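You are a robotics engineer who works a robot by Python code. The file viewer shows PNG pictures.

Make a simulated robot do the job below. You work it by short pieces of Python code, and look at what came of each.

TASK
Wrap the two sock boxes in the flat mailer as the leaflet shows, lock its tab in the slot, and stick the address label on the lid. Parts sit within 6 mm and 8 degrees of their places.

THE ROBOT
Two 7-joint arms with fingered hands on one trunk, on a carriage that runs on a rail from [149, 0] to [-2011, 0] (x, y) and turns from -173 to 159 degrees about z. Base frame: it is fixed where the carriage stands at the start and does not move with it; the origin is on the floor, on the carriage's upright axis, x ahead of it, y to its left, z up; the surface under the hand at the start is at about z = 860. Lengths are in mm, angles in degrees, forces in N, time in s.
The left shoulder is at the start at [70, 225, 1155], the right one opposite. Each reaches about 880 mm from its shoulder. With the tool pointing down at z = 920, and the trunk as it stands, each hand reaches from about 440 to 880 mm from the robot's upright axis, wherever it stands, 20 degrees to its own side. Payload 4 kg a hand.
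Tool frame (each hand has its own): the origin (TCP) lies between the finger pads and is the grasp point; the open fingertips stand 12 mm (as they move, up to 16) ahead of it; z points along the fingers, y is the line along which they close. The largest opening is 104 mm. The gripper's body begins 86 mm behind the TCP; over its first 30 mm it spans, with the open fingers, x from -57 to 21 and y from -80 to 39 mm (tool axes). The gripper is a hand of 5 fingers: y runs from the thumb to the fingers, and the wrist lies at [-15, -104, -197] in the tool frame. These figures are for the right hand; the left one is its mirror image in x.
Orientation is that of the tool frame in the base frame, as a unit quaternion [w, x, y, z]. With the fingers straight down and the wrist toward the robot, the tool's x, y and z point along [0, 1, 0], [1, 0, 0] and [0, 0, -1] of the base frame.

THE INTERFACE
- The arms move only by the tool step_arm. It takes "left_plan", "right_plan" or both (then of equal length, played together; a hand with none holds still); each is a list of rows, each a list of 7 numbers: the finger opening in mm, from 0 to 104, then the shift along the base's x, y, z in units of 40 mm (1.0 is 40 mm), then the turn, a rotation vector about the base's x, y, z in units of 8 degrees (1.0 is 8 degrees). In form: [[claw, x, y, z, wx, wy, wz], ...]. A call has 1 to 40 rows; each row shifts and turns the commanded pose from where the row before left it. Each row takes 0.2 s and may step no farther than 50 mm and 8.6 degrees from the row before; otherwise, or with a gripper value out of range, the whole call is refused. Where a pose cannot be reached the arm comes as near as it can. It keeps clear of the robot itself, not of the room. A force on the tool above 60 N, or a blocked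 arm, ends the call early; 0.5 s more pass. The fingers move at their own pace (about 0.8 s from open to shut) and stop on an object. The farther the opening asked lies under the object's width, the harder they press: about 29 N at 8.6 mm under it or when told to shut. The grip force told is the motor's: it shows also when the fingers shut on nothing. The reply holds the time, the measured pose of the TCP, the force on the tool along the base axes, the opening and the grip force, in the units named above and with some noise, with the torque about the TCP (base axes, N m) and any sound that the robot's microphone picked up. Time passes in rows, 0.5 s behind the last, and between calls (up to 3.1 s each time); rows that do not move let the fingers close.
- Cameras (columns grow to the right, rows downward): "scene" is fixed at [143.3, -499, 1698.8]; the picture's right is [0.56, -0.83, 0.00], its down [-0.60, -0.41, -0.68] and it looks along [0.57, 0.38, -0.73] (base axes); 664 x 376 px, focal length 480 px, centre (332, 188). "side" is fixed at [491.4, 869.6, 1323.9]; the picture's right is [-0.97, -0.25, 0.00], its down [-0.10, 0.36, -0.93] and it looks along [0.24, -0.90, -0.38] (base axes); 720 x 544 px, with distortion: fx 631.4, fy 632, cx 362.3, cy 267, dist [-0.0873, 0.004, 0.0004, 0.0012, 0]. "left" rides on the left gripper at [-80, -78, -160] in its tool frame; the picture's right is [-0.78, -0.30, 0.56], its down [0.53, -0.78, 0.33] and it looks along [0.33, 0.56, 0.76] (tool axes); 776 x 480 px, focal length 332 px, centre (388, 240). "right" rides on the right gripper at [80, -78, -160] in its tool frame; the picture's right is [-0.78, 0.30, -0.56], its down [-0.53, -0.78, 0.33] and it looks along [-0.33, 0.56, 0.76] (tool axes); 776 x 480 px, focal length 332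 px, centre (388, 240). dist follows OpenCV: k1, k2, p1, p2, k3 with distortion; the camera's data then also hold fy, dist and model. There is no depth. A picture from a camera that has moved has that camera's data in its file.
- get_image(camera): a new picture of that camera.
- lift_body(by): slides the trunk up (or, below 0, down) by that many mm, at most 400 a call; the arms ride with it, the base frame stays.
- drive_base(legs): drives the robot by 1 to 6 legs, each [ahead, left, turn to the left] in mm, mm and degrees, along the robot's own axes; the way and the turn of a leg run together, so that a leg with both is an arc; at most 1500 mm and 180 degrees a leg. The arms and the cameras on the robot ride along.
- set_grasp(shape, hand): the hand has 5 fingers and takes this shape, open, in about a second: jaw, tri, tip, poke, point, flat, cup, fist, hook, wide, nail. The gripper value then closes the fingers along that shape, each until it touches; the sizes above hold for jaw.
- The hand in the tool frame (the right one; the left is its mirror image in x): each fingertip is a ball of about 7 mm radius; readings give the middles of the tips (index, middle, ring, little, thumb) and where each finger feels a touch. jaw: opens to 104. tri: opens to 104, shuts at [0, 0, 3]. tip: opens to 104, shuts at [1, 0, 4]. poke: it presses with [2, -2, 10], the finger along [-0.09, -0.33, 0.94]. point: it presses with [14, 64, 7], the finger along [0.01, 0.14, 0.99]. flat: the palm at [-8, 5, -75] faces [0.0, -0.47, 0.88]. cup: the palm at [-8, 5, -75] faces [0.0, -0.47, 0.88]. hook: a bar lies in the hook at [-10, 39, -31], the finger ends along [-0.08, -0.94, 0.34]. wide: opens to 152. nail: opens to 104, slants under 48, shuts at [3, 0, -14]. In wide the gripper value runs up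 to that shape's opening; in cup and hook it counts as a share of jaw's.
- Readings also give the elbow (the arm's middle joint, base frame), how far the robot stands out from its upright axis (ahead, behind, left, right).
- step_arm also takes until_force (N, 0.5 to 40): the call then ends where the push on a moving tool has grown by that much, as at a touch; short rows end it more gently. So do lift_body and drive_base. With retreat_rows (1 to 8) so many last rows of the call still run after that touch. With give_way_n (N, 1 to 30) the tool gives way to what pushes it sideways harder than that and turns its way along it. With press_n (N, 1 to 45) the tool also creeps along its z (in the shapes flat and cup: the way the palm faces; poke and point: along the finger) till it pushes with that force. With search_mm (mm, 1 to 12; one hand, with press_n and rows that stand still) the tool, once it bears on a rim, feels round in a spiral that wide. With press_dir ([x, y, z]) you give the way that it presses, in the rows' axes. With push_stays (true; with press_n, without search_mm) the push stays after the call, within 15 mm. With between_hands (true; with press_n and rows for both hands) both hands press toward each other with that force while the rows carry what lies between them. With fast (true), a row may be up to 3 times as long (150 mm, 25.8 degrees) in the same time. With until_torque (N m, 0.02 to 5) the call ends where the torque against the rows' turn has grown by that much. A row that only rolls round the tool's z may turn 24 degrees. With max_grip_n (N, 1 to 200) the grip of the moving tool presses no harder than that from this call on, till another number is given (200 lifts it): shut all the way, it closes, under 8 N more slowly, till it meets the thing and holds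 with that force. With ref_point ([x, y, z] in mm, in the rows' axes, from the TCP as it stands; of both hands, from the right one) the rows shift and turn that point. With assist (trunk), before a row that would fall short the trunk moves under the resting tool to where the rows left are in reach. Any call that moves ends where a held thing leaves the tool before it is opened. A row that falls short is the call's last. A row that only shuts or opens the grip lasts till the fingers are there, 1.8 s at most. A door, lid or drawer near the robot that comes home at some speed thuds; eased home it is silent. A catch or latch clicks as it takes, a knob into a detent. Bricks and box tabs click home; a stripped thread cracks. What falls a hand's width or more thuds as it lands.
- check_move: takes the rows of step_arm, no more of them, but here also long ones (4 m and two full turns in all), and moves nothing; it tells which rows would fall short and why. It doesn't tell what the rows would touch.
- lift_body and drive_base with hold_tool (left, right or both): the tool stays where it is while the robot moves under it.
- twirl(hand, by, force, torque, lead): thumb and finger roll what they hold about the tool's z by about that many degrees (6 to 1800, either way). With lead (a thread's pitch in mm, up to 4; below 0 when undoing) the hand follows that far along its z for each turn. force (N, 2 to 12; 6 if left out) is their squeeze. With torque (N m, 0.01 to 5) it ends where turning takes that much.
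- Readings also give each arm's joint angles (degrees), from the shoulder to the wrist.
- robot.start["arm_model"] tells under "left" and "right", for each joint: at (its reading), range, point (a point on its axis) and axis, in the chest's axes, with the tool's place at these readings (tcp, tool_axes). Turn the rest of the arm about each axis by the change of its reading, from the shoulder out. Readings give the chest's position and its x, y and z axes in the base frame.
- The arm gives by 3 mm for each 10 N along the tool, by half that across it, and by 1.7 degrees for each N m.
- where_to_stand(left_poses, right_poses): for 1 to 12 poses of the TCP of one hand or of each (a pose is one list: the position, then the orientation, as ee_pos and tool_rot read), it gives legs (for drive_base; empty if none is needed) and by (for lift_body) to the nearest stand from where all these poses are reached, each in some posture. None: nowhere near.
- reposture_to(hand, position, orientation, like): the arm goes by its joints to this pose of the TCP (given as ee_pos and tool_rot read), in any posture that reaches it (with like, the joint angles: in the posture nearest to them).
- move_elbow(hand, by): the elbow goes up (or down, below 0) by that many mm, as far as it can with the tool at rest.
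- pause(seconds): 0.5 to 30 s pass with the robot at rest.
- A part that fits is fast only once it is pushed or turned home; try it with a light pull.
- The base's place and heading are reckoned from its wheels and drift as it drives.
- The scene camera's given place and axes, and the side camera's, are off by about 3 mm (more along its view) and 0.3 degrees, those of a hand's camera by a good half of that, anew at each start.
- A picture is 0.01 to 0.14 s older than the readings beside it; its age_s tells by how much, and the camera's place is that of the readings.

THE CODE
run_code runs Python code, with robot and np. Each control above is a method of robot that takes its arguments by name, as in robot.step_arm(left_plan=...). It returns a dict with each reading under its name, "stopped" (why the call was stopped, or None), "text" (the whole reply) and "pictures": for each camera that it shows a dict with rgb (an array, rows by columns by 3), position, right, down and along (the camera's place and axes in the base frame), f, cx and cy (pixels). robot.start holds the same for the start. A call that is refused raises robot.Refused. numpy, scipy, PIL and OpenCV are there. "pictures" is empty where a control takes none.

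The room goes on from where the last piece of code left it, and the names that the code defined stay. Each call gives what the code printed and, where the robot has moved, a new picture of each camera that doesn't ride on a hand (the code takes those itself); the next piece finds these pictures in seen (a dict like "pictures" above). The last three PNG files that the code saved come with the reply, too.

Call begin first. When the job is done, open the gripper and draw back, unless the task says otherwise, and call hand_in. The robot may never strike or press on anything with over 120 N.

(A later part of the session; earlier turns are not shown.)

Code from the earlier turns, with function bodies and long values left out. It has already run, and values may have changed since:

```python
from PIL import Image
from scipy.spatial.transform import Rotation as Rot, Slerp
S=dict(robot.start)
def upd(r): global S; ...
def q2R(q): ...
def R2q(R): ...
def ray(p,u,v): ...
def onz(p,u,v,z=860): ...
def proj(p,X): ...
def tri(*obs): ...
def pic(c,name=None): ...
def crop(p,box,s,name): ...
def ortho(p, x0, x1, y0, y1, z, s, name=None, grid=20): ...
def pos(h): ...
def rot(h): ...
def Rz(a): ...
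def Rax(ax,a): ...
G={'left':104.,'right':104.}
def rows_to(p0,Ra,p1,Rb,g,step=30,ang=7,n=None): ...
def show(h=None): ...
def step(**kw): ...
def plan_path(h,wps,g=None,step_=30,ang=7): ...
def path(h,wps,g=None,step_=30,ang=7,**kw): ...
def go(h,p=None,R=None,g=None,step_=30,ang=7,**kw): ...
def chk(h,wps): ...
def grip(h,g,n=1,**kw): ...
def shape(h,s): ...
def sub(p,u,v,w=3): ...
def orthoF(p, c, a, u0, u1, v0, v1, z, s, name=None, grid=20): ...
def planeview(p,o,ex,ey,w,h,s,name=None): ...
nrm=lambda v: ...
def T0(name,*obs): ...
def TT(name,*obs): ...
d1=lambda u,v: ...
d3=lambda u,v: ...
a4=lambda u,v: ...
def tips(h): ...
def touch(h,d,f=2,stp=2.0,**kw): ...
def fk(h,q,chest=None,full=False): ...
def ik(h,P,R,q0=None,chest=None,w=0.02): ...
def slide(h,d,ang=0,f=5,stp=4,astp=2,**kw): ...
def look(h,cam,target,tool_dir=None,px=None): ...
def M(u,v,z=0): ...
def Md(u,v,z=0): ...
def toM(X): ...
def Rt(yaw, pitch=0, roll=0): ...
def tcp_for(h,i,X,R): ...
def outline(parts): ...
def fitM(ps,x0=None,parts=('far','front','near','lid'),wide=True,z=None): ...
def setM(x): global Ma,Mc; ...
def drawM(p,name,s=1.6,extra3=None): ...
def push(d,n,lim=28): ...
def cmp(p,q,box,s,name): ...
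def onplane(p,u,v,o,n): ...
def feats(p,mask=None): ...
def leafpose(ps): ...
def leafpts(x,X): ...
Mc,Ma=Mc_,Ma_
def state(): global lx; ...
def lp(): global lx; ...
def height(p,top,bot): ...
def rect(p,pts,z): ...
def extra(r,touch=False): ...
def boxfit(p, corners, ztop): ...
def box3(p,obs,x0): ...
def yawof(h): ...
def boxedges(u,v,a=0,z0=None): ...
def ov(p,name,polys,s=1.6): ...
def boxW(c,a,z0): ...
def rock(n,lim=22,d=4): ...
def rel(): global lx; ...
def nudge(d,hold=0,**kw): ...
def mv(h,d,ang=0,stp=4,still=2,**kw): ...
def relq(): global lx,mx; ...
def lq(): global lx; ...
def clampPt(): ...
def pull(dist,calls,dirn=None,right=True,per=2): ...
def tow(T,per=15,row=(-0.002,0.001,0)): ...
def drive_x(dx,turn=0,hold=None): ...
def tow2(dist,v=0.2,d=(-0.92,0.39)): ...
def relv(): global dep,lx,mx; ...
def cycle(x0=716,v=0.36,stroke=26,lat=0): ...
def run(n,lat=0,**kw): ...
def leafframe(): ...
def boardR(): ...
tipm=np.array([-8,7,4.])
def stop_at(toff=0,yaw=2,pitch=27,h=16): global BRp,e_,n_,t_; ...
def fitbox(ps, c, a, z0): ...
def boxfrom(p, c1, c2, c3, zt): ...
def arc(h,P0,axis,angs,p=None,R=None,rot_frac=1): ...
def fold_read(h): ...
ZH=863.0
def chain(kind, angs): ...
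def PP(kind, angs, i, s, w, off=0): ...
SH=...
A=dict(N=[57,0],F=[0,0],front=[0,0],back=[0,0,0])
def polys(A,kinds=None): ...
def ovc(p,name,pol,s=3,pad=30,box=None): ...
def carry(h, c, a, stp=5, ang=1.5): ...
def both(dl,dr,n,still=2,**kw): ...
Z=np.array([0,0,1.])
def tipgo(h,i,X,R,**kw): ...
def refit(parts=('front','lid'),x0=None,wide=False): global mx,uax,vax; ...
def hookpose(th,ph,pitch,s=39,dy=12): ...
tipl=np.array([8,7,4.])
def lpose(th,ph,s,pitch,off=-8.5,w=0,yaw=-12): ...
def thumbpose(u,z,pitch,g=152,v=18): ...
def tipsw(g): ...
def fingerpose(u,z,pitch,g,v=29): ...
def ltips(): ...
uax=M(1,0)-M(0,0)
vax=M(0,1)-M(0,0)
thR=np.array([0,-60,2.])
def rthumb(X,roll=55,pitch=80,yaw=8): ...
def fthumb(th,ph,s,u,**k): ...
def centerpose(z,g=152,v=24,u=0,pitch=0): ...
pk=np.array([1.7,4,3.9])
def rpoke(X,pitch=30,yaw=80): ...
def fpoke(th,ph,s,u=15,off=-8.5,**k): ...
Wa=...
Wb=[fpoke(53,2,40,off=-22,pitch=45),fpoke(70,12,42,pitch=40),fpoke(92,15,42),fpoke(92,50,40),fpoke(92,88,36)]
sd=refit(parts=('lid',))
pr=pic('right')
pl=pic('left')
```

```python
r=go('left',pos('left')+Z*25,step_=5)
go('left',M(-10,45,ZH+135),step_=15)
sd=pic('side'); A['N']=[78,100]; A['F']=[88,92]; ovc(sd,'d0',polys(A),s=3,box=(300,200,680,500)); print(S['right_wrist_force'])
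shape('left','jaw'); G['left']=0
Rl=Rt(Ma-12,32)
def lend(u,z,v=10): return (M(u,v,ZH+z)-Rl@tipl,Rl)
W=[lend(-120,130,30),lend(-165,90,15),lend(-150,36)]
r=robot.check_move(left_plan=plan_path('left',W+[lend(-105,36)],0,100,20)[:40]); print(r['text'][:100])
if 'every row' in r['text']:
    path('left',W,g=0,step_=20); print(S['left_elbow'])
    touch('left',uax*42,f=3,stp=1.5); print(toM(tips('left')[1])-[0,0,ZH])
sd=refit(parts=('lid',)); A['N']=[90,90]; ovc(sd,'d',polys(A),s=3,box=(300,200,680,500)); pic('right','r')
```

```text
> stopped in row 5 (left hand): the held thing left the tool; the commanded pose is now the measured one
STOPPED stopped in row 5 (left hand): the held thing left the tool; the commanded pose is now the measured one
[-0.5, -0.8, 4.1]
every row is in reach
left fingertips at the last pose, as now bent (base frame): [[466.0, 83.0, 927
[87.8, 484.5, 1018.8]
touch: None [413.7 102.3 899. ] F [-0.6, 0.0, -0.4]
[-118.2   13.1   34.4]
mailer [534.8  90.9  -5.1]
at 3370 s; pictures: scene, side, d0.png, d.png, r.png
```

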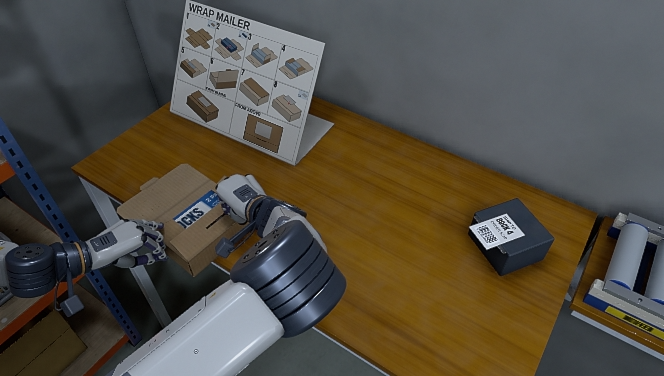

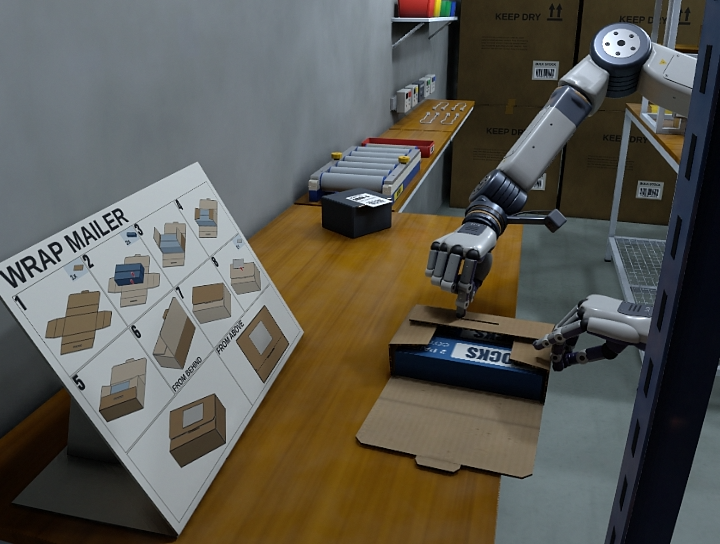

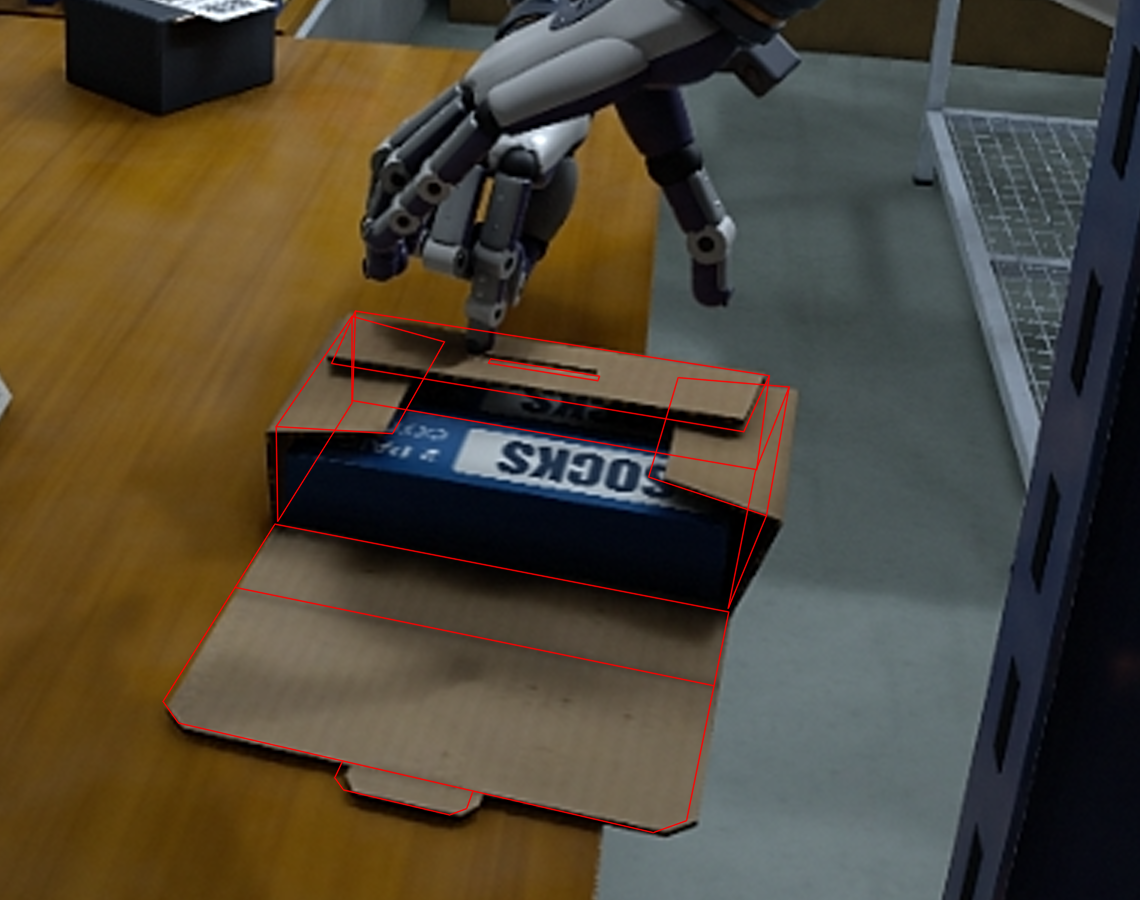

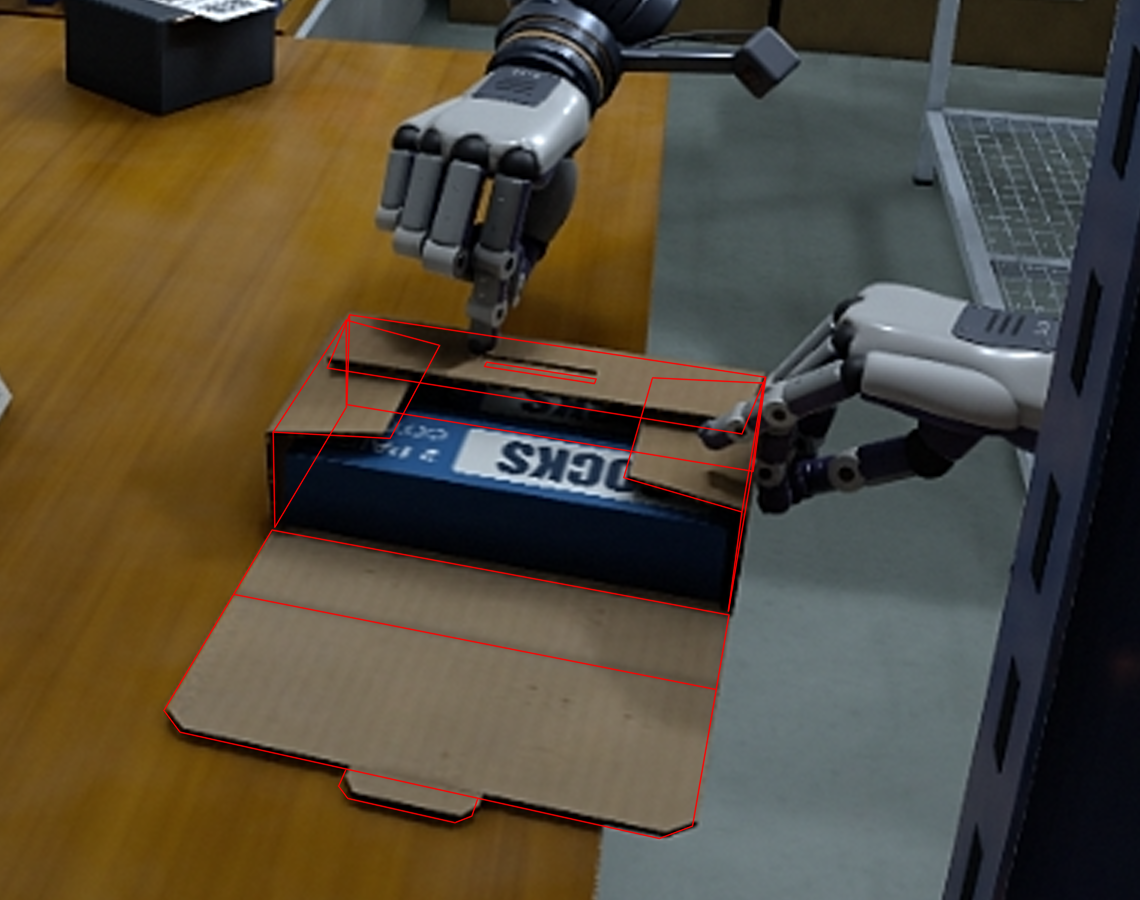

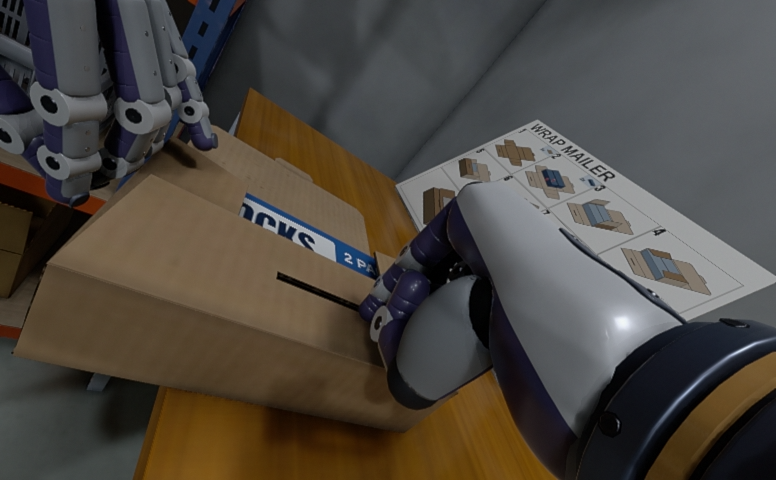

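```python
import inspect
show()
print(A)
```

```text
left pos [413.7 102.3 899. ] F [-0.6, 0.0, -0.4] T [-0.06, -0.03, 0.0] gap 0.0 gf 24.7 J [66.1, 28.9, -91.3, 118.3, 0.6, -54.5, 75.8]
right pos [566.4  57.6 927.5] F [0.5, 0.0, 4.2] T [-0.03, -0.01, -0.04] gap 0.0 gf 0.1 J [-63.9, 140.3, 27.1, 89.7, 60.5, 29.5, 42.4]
{'N': [90, 90], 'F': [88, 92], 'front': [91, 88], 'back': [0, 0, 0]}
at 3370 s; pictures: none, as the robot has not moved
```

```python
print(SH); print(thR, pk, tipl, tipm)
sd=pic('side'); sc=pic('scene'); l=pic('left'); r=pic('right')
ovc(sd,'a',polys(A),s=3,pad=60); ovc(sc,'b',polys(A),s=3,pad=60)
Image.fromarray(np.vstack([l['rgb'],r['rgb']])).save('c.png')
print({k:v for k,v in S.items() if k not in('pictures','text')})
```

```text
{'N': [[(0, -61), (49, -61), (49, 61), (0, 61), (0, -61)], [(0, -61), (50.5, -49), (50.5, 49), (0, 61)]], 'front': [[(0, -101.5), (51.3, -101.5), (51.3, 101.5), (0, 101.5), (0, -101.5)], [(0, -101.5), (62, -95.5), (62, 95.5), (0, 101.5)]], 'back': [[(0, -101.5), (54.8, -101.5), (54.8, 101.5), (0, 101.5), (0, -101.5)], [(0, -101.5), (85.5, -101.5), (96, -91), (96, 91), (85.5, 101.5), (0, 101.5)], [(0, -25), (10, -25), (15.5, -20), (15.5, 20), (10, 25), (0, 25)]], 'F': [[(0, -61), (49, -61), (49, 61), (0, 61), (0, -61)], [(0, -61), (50.5, -49), (50.5, 49), (0, 61)]]}
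[  0. -60.   2.] [1.7 4.  3.9] [8. 7. 4.] [-8.  7.  4.]
{'stopped': None, 'time_s': 3370.0, 'left_ee_pos': [413.7, 102.3, 899.0], 'left_tool_rot': [0.224, 0.776, 0.566, 0.164], 'left_wrist_force': [-0.6, 0.0, -0.4], 'left_wrist_torque': [-0.06, -0.03, 0.0], 'left_finger_gap': 0.0, 'left_finger_force': 24.7, 'left_shape': 'jaw', 'left_fingertips': [[-6.3, 1.7, 3.4], [11.0, -0.4, 1.7], [28.4, 2.6, 0.7], [43.0, 41.0, -12.1], [0.8, -1.7, 0.0]], 'left_joint angles': [66.1, 28.9, -91.3, 118.3, 0.6, -54.5, 75.8], 'left_elbow': [108.8, 467.3, 1025.8], 'right_ee_pos': [566.4, 57.6, 927.5], 'right_tool_rot': [0.034, 0.131, 0.956, 0.261], 'right_wrist_force': [0.5, 0.0, 4.2], 'right_wrist_torque': [-0.03, -0.01, -0.04], 'right_finger_gap': 0.0, 'right_finger_force': 0.1, 'right_shape': 'poke', 'right_fingertips': [[2.6, -5.7, 0.3], [-9.1, -4.4, -47.5], [-25.1, -7.6, -55.2], [-37.8, -9.2, -61.0], [5.3, -3.5, -39.7]], 'right_joint angles': [-63.9, 140.3, 27.1, 89.7, 60.5, 29.5, 42.4], 'right_elbow': [350.7, -299.8, 1250.8], 'trunk travel left (down, up)': [-646.0, 294.0], 'robot x, y, heading': [-94.2, 0.8, 20.2], 'stands out': [684.0, 2050.0, 851.0, 513.0], 'chest position': [-95.8, 0.8, 1150.1], 'chest axes': [[0.9392, 0.3433, 0.0005], [-0.3433, 0.9392, -0.0002], [-0.0006, 0.0, 1.0]], 'arm_model': {'left': {'at': [72.77, 12.32, -33.9, 88.03, 30.24, -111.17, 35.18], 'range': [[-66.0, 170.0], [-23.0, 147.0], [-147.0, 147.0], [2.0, 144.0], [-164.0, 164.0], [-115.0, 115.0], [-172.0, 172.0]], 'point': [[70.0, 155.0, 0.0], [70.0, 225.0, 0.0], [165.2, 246.7, -29.5], [394.4, 286.6, -83.2], [452.9, 236.2, -13.0], [538.1, 119.3, 149.5], [571.1, 119.3, 105.6]], 'axis': [[0.0, -1.0, 0.0], [0.2962, 0.0, 0.9551], [-0.9331, -0.2133, 0.2894], [0.0039, -0.8109, -0.5852], [-0.3913, 0.5373, -0.7471],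 [-0.4602, -0.8173, -0.3467], [-0.6018, 0.0, 0.7986]], 'slides': [False, False, False, False, False, False, False], 'tcp': [642.5, 104.3, -47.7], 'tool_axes': [[0.0, 1.0, 0.0], [1.0, 0.0, 0.0], [0.0, 0.0, -1.0]]}, 'right': {'at': [-4.01, 115.86, 18.79, 111.57, 100.48, -60.31, 32.09], 'range': [[-66.0, 170.0], [-23.0, 147.0], [-147.0, 147.0], [2.0, 144.0], [-164.0, 164.0], [-115.0, 115.0], [-172.0, 172.0]], 'point': [[70.0, -155.0, 0.0], [70.0, -225.0, 0.0], [73.1, -316.8, 44.4], [99.6, -528.2, 152.4], [198.0, -496.6, 167.0], [390.8, -396.2, 177.3], [423.9, -396.2, 133.4]], 'axis': [[0.0, -1.0, 0.0], [-0.9976, 0.0, 0.0699], [0.0305, -0.8999, 0.4351], [-0.2617, 0.4129, 0.8724], [0.8859, 0.4614, 0.0474], [0.4242, -0.8472, 0.3198], [0.6019, 0.0, -0.7986]], 'slides': [False, False, False, False, False, False, False], 'tcp': [495.3, -381.2, -19.9], 'tool_axes': [[0.0001, 1.0, 0.0], [1.0, -0.0001, 0.0001], [0.0001, 0.0, -1.0]]}}, "left joints allow a turn about the tool's z of": [170.0, -90.0], "right joints allow a turn about the tool's z of": [10.0, -20.0], 'left_mean force': [-1.3, 0.41, 11.42], 'right_mean force': [0.11, 0.19, -0.24], 'right hand out of reach, approached as far as the arm can': 'row 1 (row 1: joint 1, 2 at its end (1 is at the shoulder); short by 22.0 mm and 0.0 degrees)', 'right_touch': [[6.3, -5.0, 8.9], None, None, None, None], 'stopped in row 16 (right hand)': "the force on the tool changed by as much as was asked; the commanded pose now lies on the row's line, as far along as the tool got", 'stopped in row 13 (right hand)': "the force on the tool changed by as much as was asked; the commanded pose now lies on the row's line, as far along as the tool got", 'stopped in row 24 (right hand)': "the force on the tool changed by as much as was asked; the commanded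 pose now lies on the row's line, as far along as the tool got", 'stopped in row 21 (right hand)': "the force on the tool changed by as much as was asked; the commanded pose now lies on the row's line, as far along as the tool got", 'left_touch': [None, [13.0, 19.7, -1.7], None, None, None], 'stopped in row 10 (right hand)': "the force on the tool changed by as much as was asked; the commanded pose now lies on the row's line, as far along as the tool got", 'stopped in row 22 (right hand)': "the force on the tool changed by as much as was asked; the commanded pose now lies on the row's line, as far along as the tool got", 'right_still pressing with': 32, 'stopped in row 16 (left hand)': "the force on the tool changed by as much as was asked; the commanded pose now lies on the row's line, as far along as the tool got", 'stopped in row 11 (left hand)': "the force on the tool changed by as much as was asked; the commanded pose now lies on the row's line, as far along as the tool got", 'stops so far': 1, 'stopped in leg 1': "the robot was blocked (the scanner: something stands in an arm's way); the commanded pose is now the measured one", 'stopped in row 3 (right hand)': "the force on the tool changed by as much as was asked; the commanded pose now lies on the row's line, as far along as the tool got", 'stopped in row 13 (left hand)': "the force on the tool changed by as much as was asked; the commanded pose now lies on the row's line, as far along as the tool got", 'stopped in row 17 (right hand)': "the force on the tool changed by as much as was asked; the commanded pose now lies on the row's line, as far along as the tool got", 'stopped in row 14 (left hand)': "the force on the tool changed by as much as was asked; the commanded pose now lies on the row's line, as far along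 as the tool got", 'stopped in row 4 (left hand)': "the force on the tool changed by as much as was asked; the commanded pose now lies on the row's line, as far along as the tool got", 'stopped in row 20 (left hand)': "the force on the tool changed by as much as was asked; the commanded pose now lies on the row's line, as far along as the tool got", 'stopped in row 15 (right hand)': "the force on the tool changed by as much as was asked; the commanded pose now lies on the row's line, as far along as the tool got", 'stopped in row 12 (right hand)': "the force on the tool changed by as much as was asked; the commanded pose now lies on the row's line, as far along as the tool got", 'stopped in row 8 (right hand)': "the force on the tool changed by as much as was asked; the commanded pose now lies on the row's line, as far along as the tool got", 'stopped in row 21 (left hand)': "the force on the tool changed by as much as was asked; the commanded pose now lies on the row's line, as far along as the tool got", 'stopped in row 7 (right hand)': "the force on the tool changed by as much as was asked; the commanded pose now lies on the row's line, as far along as the tool got", 'stopped in row 11 (right hand)': "the force on the tool changed by as much as was asked; the commanded pose now lies on the row's line, as far along as the tool got", 'stopped in row 3 (left hand)': 'the held thing left the tool; the commanded pose is now the measured one', 'stopped in row 7 (left hand)': 'the held thing left the tool; the commanded pose is now the measured one', 'stopped in row 5 (left hand)': 'the held thing left the tool; the commanded pose is now the measured one'}
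at 3370 s; pictures: a.png, b.png, c.png
```

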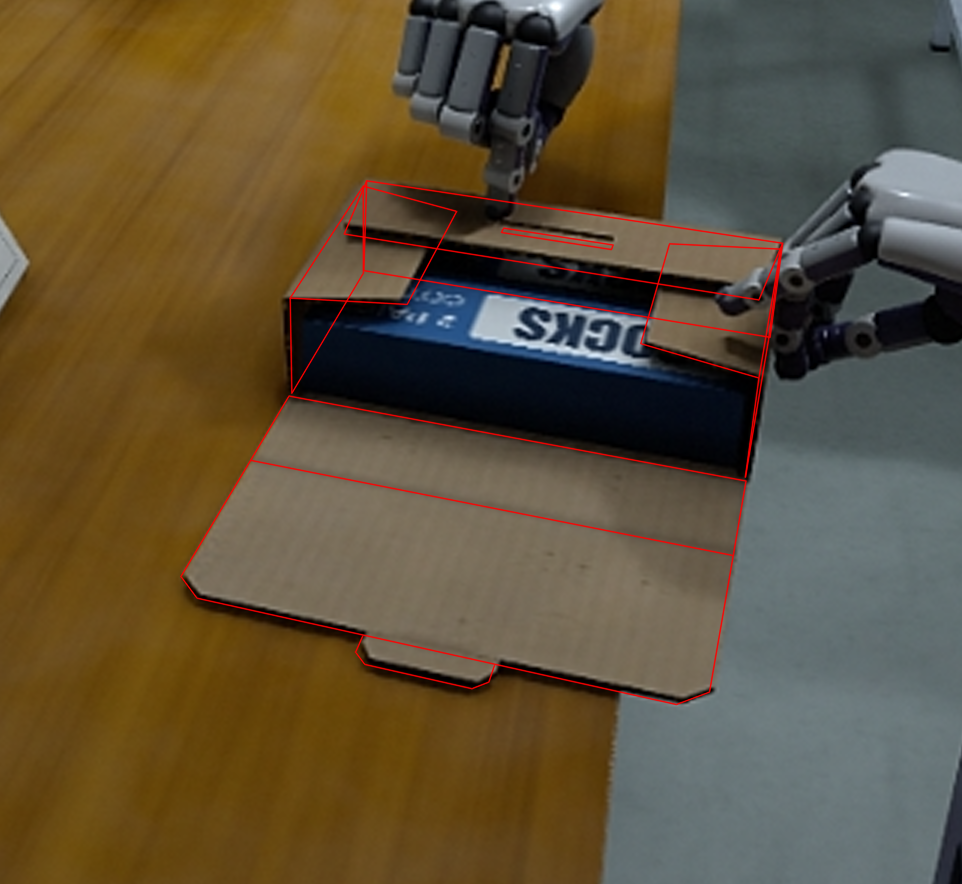

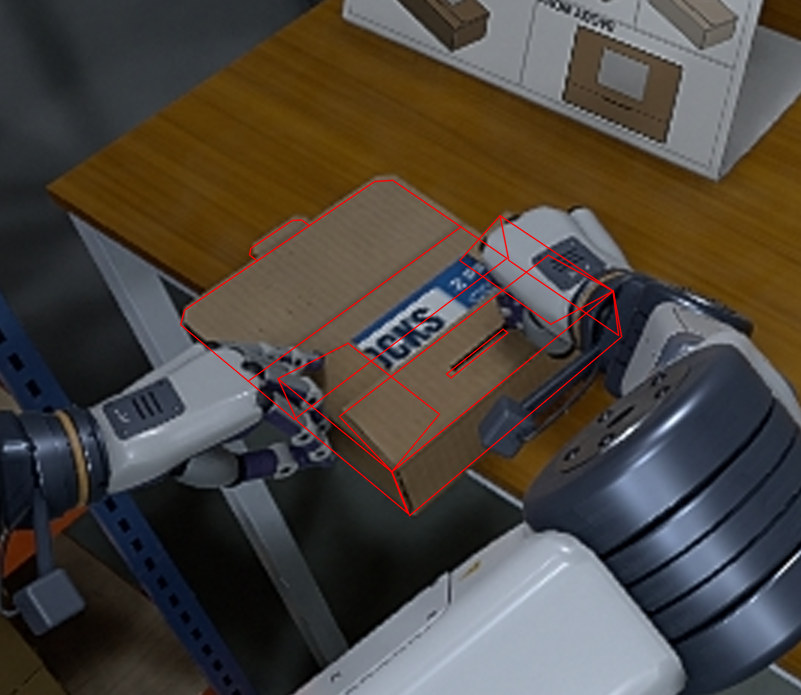

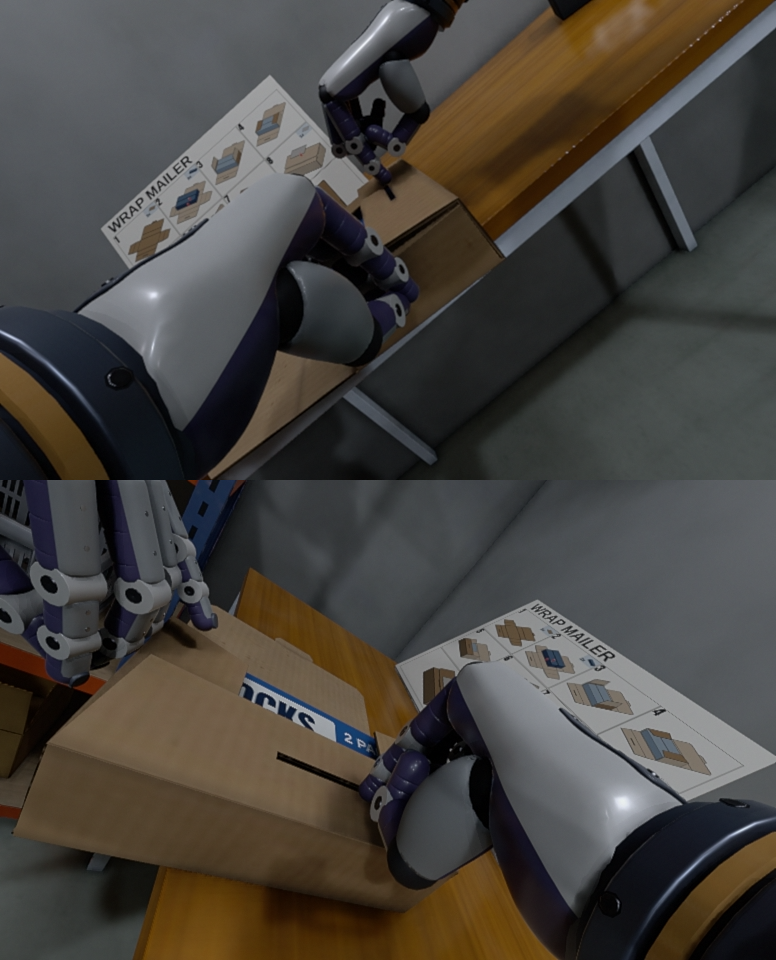

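```python
sd=refit(parts=('lid',))
thL=np.array([0,-60,2.])
def lthumb(X,roll=0,pitch=80,yaw=-8):
    R=Rax(uax,roll)@Rt(Ma+yaw,pitch); return (np.array(X)-R@thL,R)
def J(h): return S[h+'_joint angles']
def fk(h,q):
    am=robot.start['arm_model'][h]; T=np.eye(4); pts=[]
    for i in range(7):
        a=np.array(am['axis'][i]); p=np.array(am['point'][i]); pts.append(T[:3,:3]@p+T[:3,3])
        Ri=Rot.from_rotvec(a/np.linalg.norm(a)*np.radians(q[i]-am['at'][i])).as_matrix(); Ti=np.eye(4); Ti[:3,:3]=Ri; Ti[:3,3]=p-Ri@p; T=T@Ti
    C=np.array(S['chest axes']).T; c=np.array(S['chest position'])
    return C@(T[:3,:3]@np.array(am['tcp'])+T[:3,3])+c, C@T[:3,:3]@np.array(am['tool_axes']).T, [C@p+c for p in pts]
p,R,pts=fk('left',J('left')); print(p,pos('left'),np.round(R-rot('left'),2),np.round(pts))
p0=pos('left')-50*uax
for nm,W in {'thumb':[(p0,rot('left')),lthumb(M(-130,170,845)),lthumb(M(-92,170,845)),lthumb(M(-92,150,915))],
  'y-90':[(p0+[0,0,80],rot('left')),(M(0,200,950),Rax(vax,-25)@Rt(Ma-90,15)),(M(0,200,890),Rax(vax,-25)@Rt(Ma-90,15)),(M(0,190,890),Rax(vax,-25)@Rt(Ma-90,-15))],
  'y+90':[(p0+[0,0,80],rot('left')),(M(0,200,950),Rax(vax,-10)@Rt(Ma+90,-15)),(M(0,200,890),Rax(vax,-10)@Rt(Ma+90,-15)),(M(0,190,890),Rax(vax,-10)@Rt(Ma+90,15))]}.items():
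    print(nm); chk('left',W)
```

```text
mailer [534.8  90.9  -5.1]
[412.8 103.6 898. ] [413.7 102.3 899. ] [[-0.  0. -0.]
 [ 0.  0.  0.]
 [-0. -0. -0.]] [[ -83.  170. 1150.]
 [-107.  236. 1150.]
 [ -47.  310. 1114.]
 [ 106.  470. 1025.]
 [ 158.  381. 1015.]
 [ 233.  177. 1010.]
 [ 282.  161.  990.]]
thumb
every row is in reach
left fingertips at the last pose, as now bent (base frame): [[468.0, 239.0, 976.0], [470.0, 258.0, 974.0], [473.0, 274.0, 977.0], [471.0, 290.0, 1017.0], [465.0, 248.0, 972.0]]
y-90
every row is in reach
left fingertips at the last pose, as now bent (base frame): [[548.0, 280.0, 883.0], [563.0, 280.0, 893.0], [578.0, 276.0, 900.0], [587.0, 235.0, 909.0], [553.0, 282.0, 891.0]]
y+90
every row is in reach
left fingertips at the last pose, as now bent (base frame): [[561.0, 283.0, 888.0], [542.0, 282.0, 886.0], [526.0, 286.0, 885.0], [510.0, 321.0, 904.0], [552.0, 279.0, 889.0]]
at 3370 s; pictures: scene, side
```

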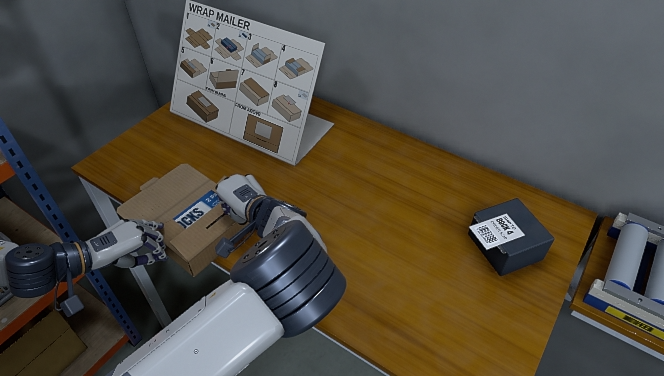

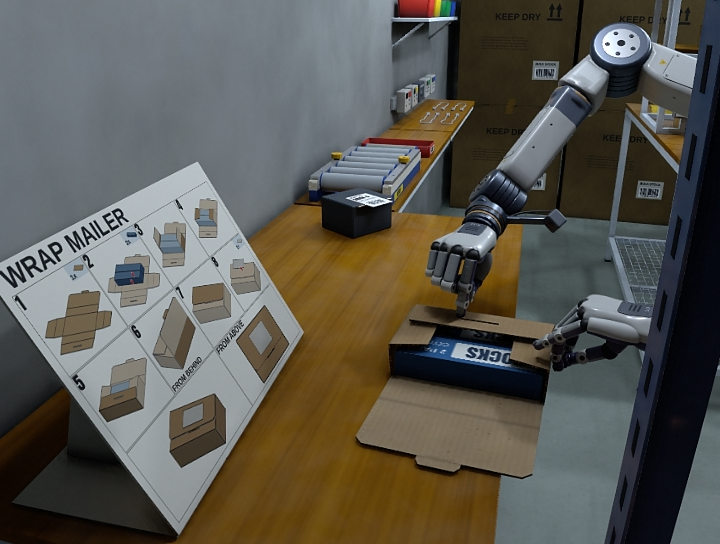

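```python
def el(): print('elbows',S['left_elbow'],S['right_elbow'],'JL',J('left'),'JR',J('right'))
mv('left',-12*uax); el()
r=upd(robot.move_elbow(hand='left',by=-70)); extra(r); el()
mv('left',-30*uax); el()
mv('right',[0,0,-2],stp=1,still=3)
sd=pic('side'); ovc(sd,'a',polys(A),s=3,pad=60)
```

```text
[404.4 104.  899.4] [0.11, 0.01, -0.18] [0.02, -0.04, -0.03]
elbows [106.3, 473.8, 1027.9] [350.7, -299.8, 1250.8] JL [66.1, 29.9, -92.0, 120.5, -0.2, -55.6, 76.6] JR [-64.0, 140.3, 27.1, 89.7, 60.5, 29.5, 42.4]
elbows [66.8, 451.8, 955.8] [350.7, -299.8, 1250.8] JL [49.4, 28.2, -74.6, 120.4, 2.6, -55.8, 57.8] JR [-64.1, 140.3, 27.2, 89.7, 60.6, 29.5, 42.3]
[373.7 106.6 897.8] [-0.16, -0.22, 0.42] [-0.02, -0.02, -0.03]
elbows [52.1, 458.1, 949.6] [350.7, -299.8, 1250.8] JL [46.7, 30.7, -74.7, 126.0, 0.0, -58.3, 58.4] JR [-64.0, 140.3, 27.2, 89.7, 60.6, 29.5, 42.3]
[565.8  58.3 925.4] [0.06, 0.51, 4.5] [-0.01, 0.06, 0.03]
at 3376 s; pictures: scene, side, a.png
```

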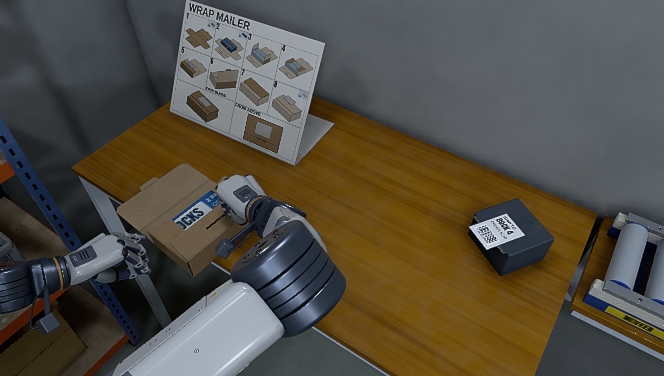

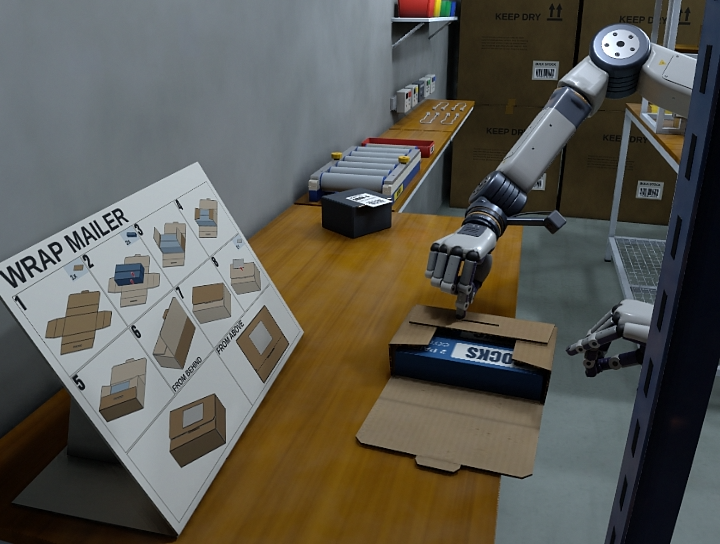

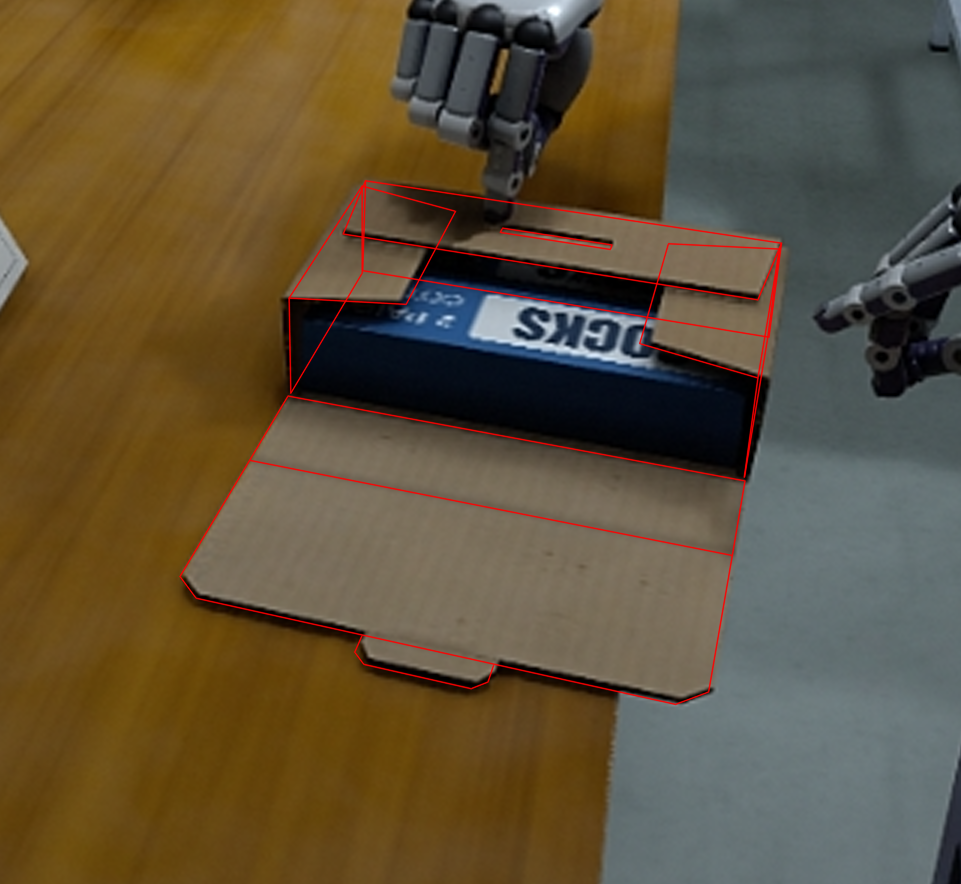

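```python
p,R=lthumb(M(-135,175,842),roll=0,pitch=72,yaw=-5)
go('left',p,R,g=0,step_=20,ang=6); el()
grip('left',104,2); print(tips('left'))
sd=pic('side'); ovc(sd,'a',polys(A),s=2,box=(330,250,720,544)); l=pic('left'); ov(l,'b',polys(A),s=1.3)
```

```text
elbows [-89.6, 250.9, 812.0] [356.0, -299.2, 1250.9] JL [0.2, 1.4, -5.1, 102.6, -70.3, 24.9, 78.7] JR [-64.3, 140.4, 27.3, 89.6, 60.6, 29.5, 42.2]
[[452.2 265.2 955.7]
 [455.8 281.9 955.4]
 [455.6 298.5 958.2]
 [439.5 316.9 959.6]
 [415.7 278.2 843. ]]
at 3386 s; pictures: scene, side, a.png, b.png
```

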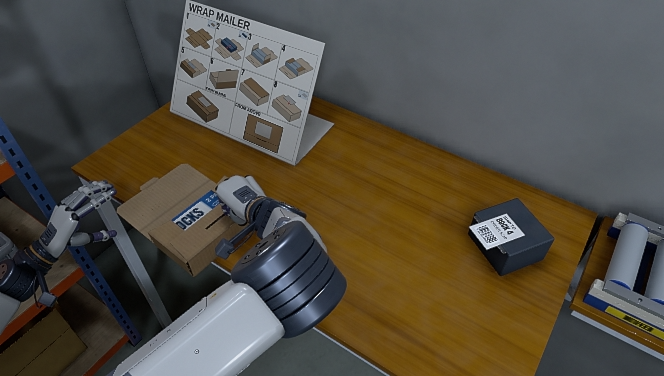

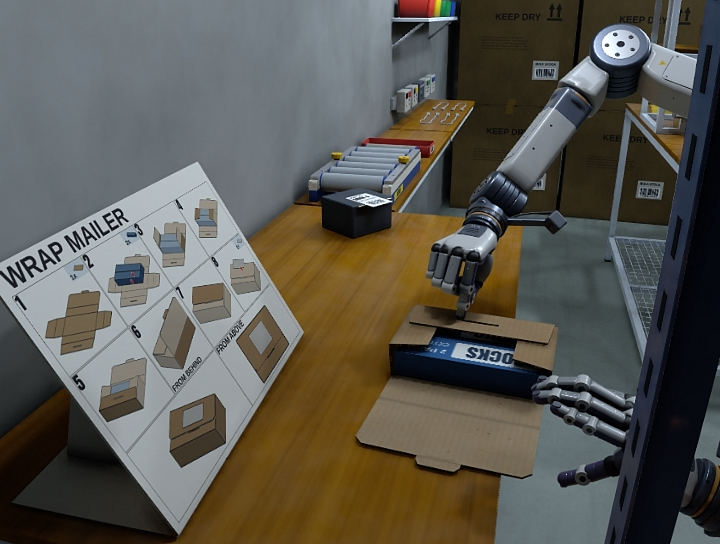

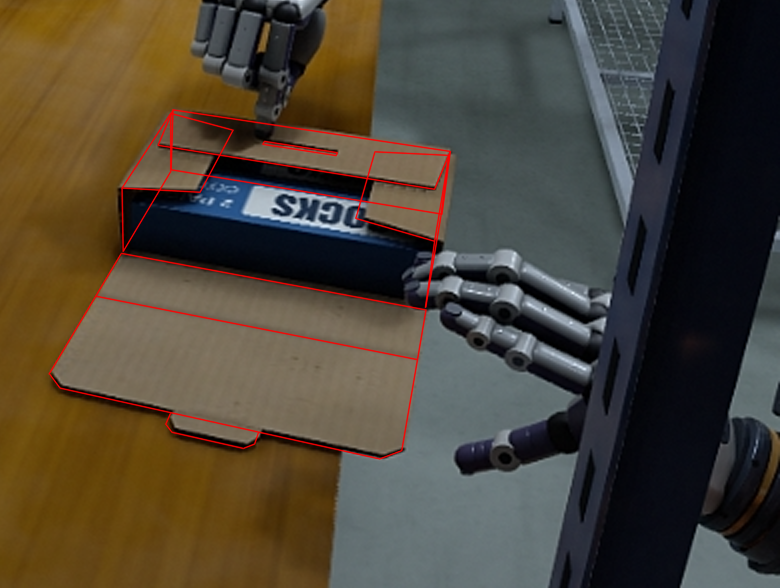

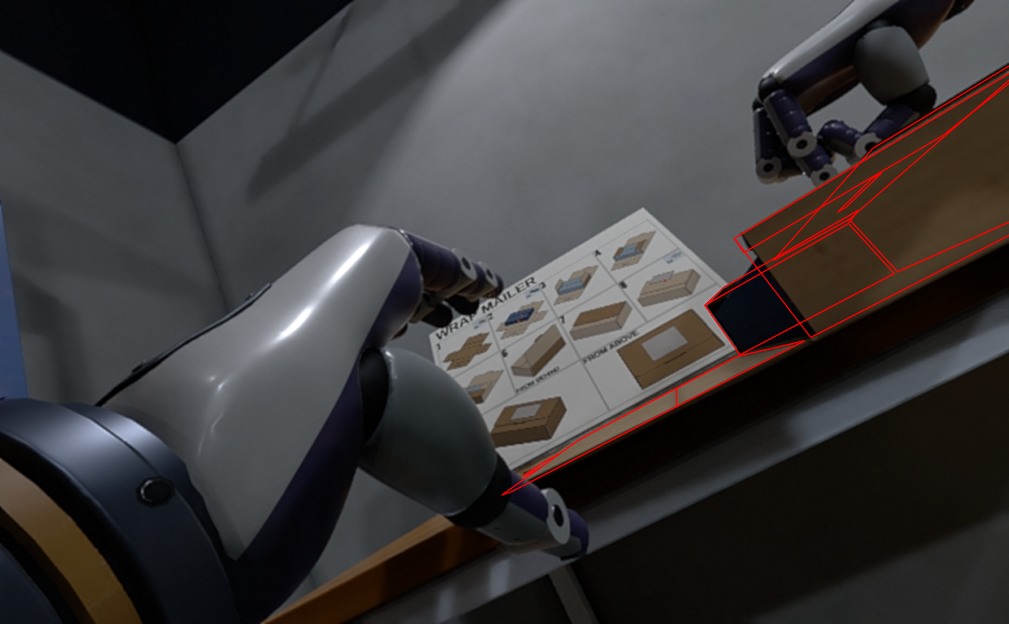

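```python
def bth(th,ph,s,u=-91,off=-9,roll=0,pitch=76,yaw=-5): return lthumb(PP('back',[th,ph,0],1,s,u,off=off),roll=roll,pitch=pitch,yaw=yaw)
go('left',*bth(0,0,62,off=-16),step_=10)
print(tips('left')[4])
W=[bth(t,0,62) for t in (0,7,14,21,28)]
path('left',W,step_=8); r=upd(robot.pause(seconds=2)); print(S['left_mean force'],S['right_mean force'])
sd=pic('side'); A['back']=[25,5,0]; ovc(sd,'a',polys(A,['back']),s=3,box=(340,290,620,520))
go('left',*bth(4,0,62),step_=8); r=upd(robot.pause(seconds=1)); print(S['left_mean force'],S['right_mean force'])
sd=pic('side'); A['back']=[10,0,0]; ovc(sd,'b',polys(A,['back']),s=3,box=(340,290,620,520))
```

```text
[461.5 279.  847.1]
[0.34, 0.35, -1.91] [-0.82, -0.64, 7.93]
[-0.13, 0.3, -0.44] [0.36, 0.79, 4.06]
at 3399 s; pictures: scene, side, a.png, b.png
```

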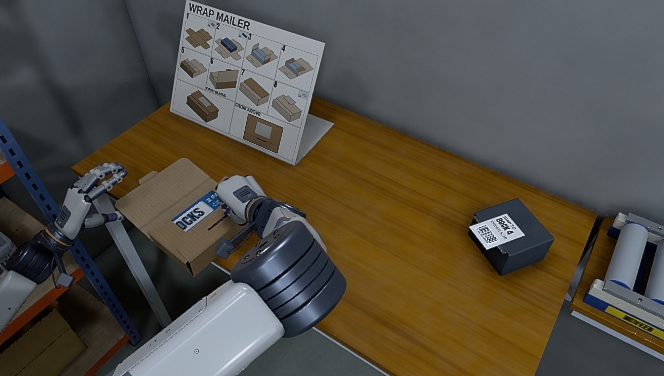

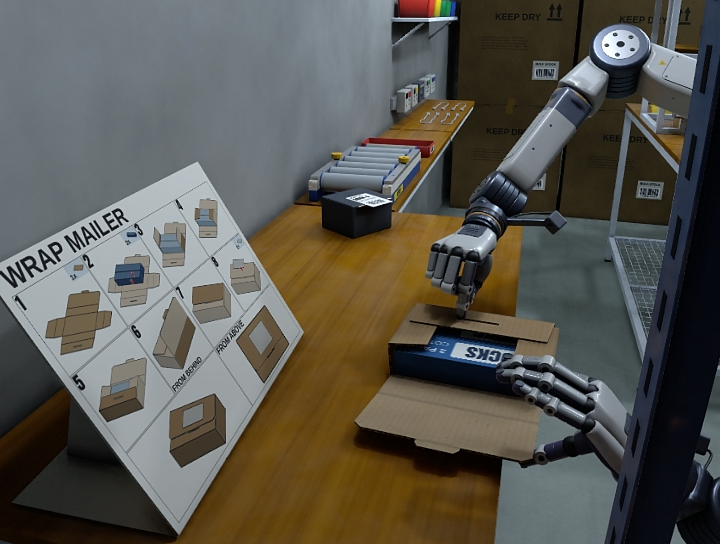

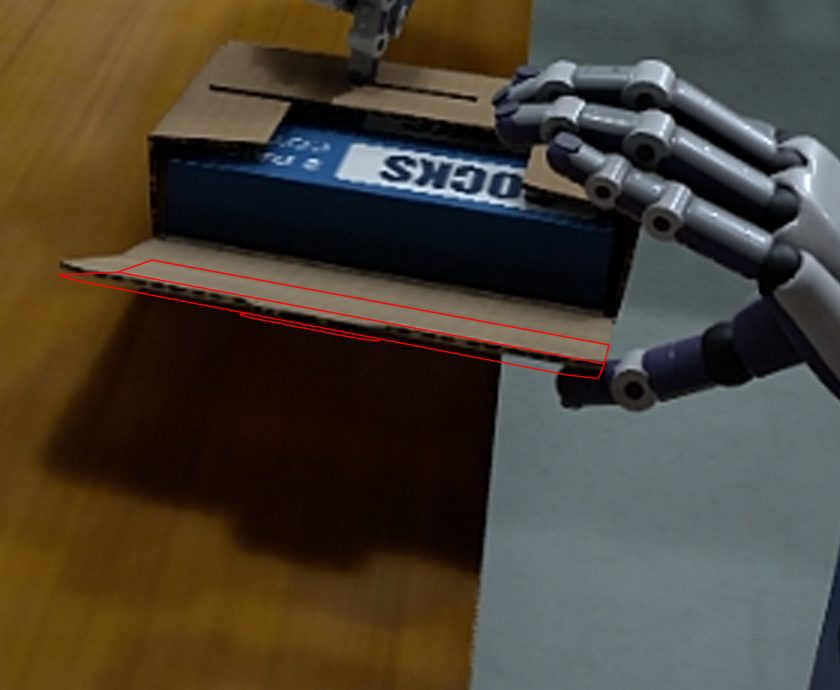

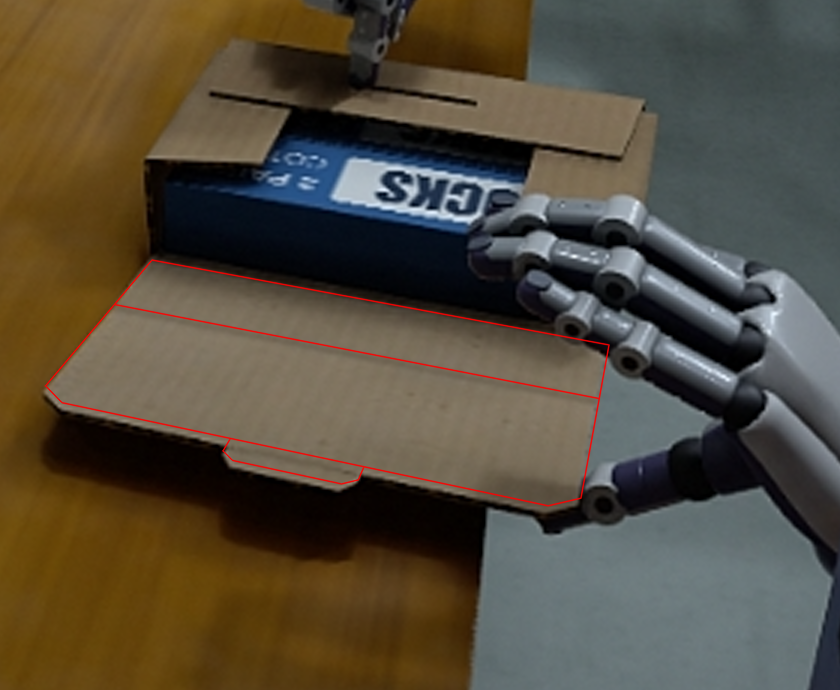

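```python
go('left',*bth(0,0,62,off=-14),step_=8)
go('left',*bth(0,0,62,u=-140,off=-14),step_=15)
sd=pic('side'); sc=pic('scene'); A['back']=[7,0,0]; ovc(sd,'a',polys(A,['back']),s=5,box=(340,350,560,490)); ovc(sc,'b',polys(A,['back']),s=6,box=(100,145,240,260))
crop(sd,(400,430,480,480),10,'c')
```

```text
at 3402 s; pictures: scene, side, a.png, b.png, c.png
```

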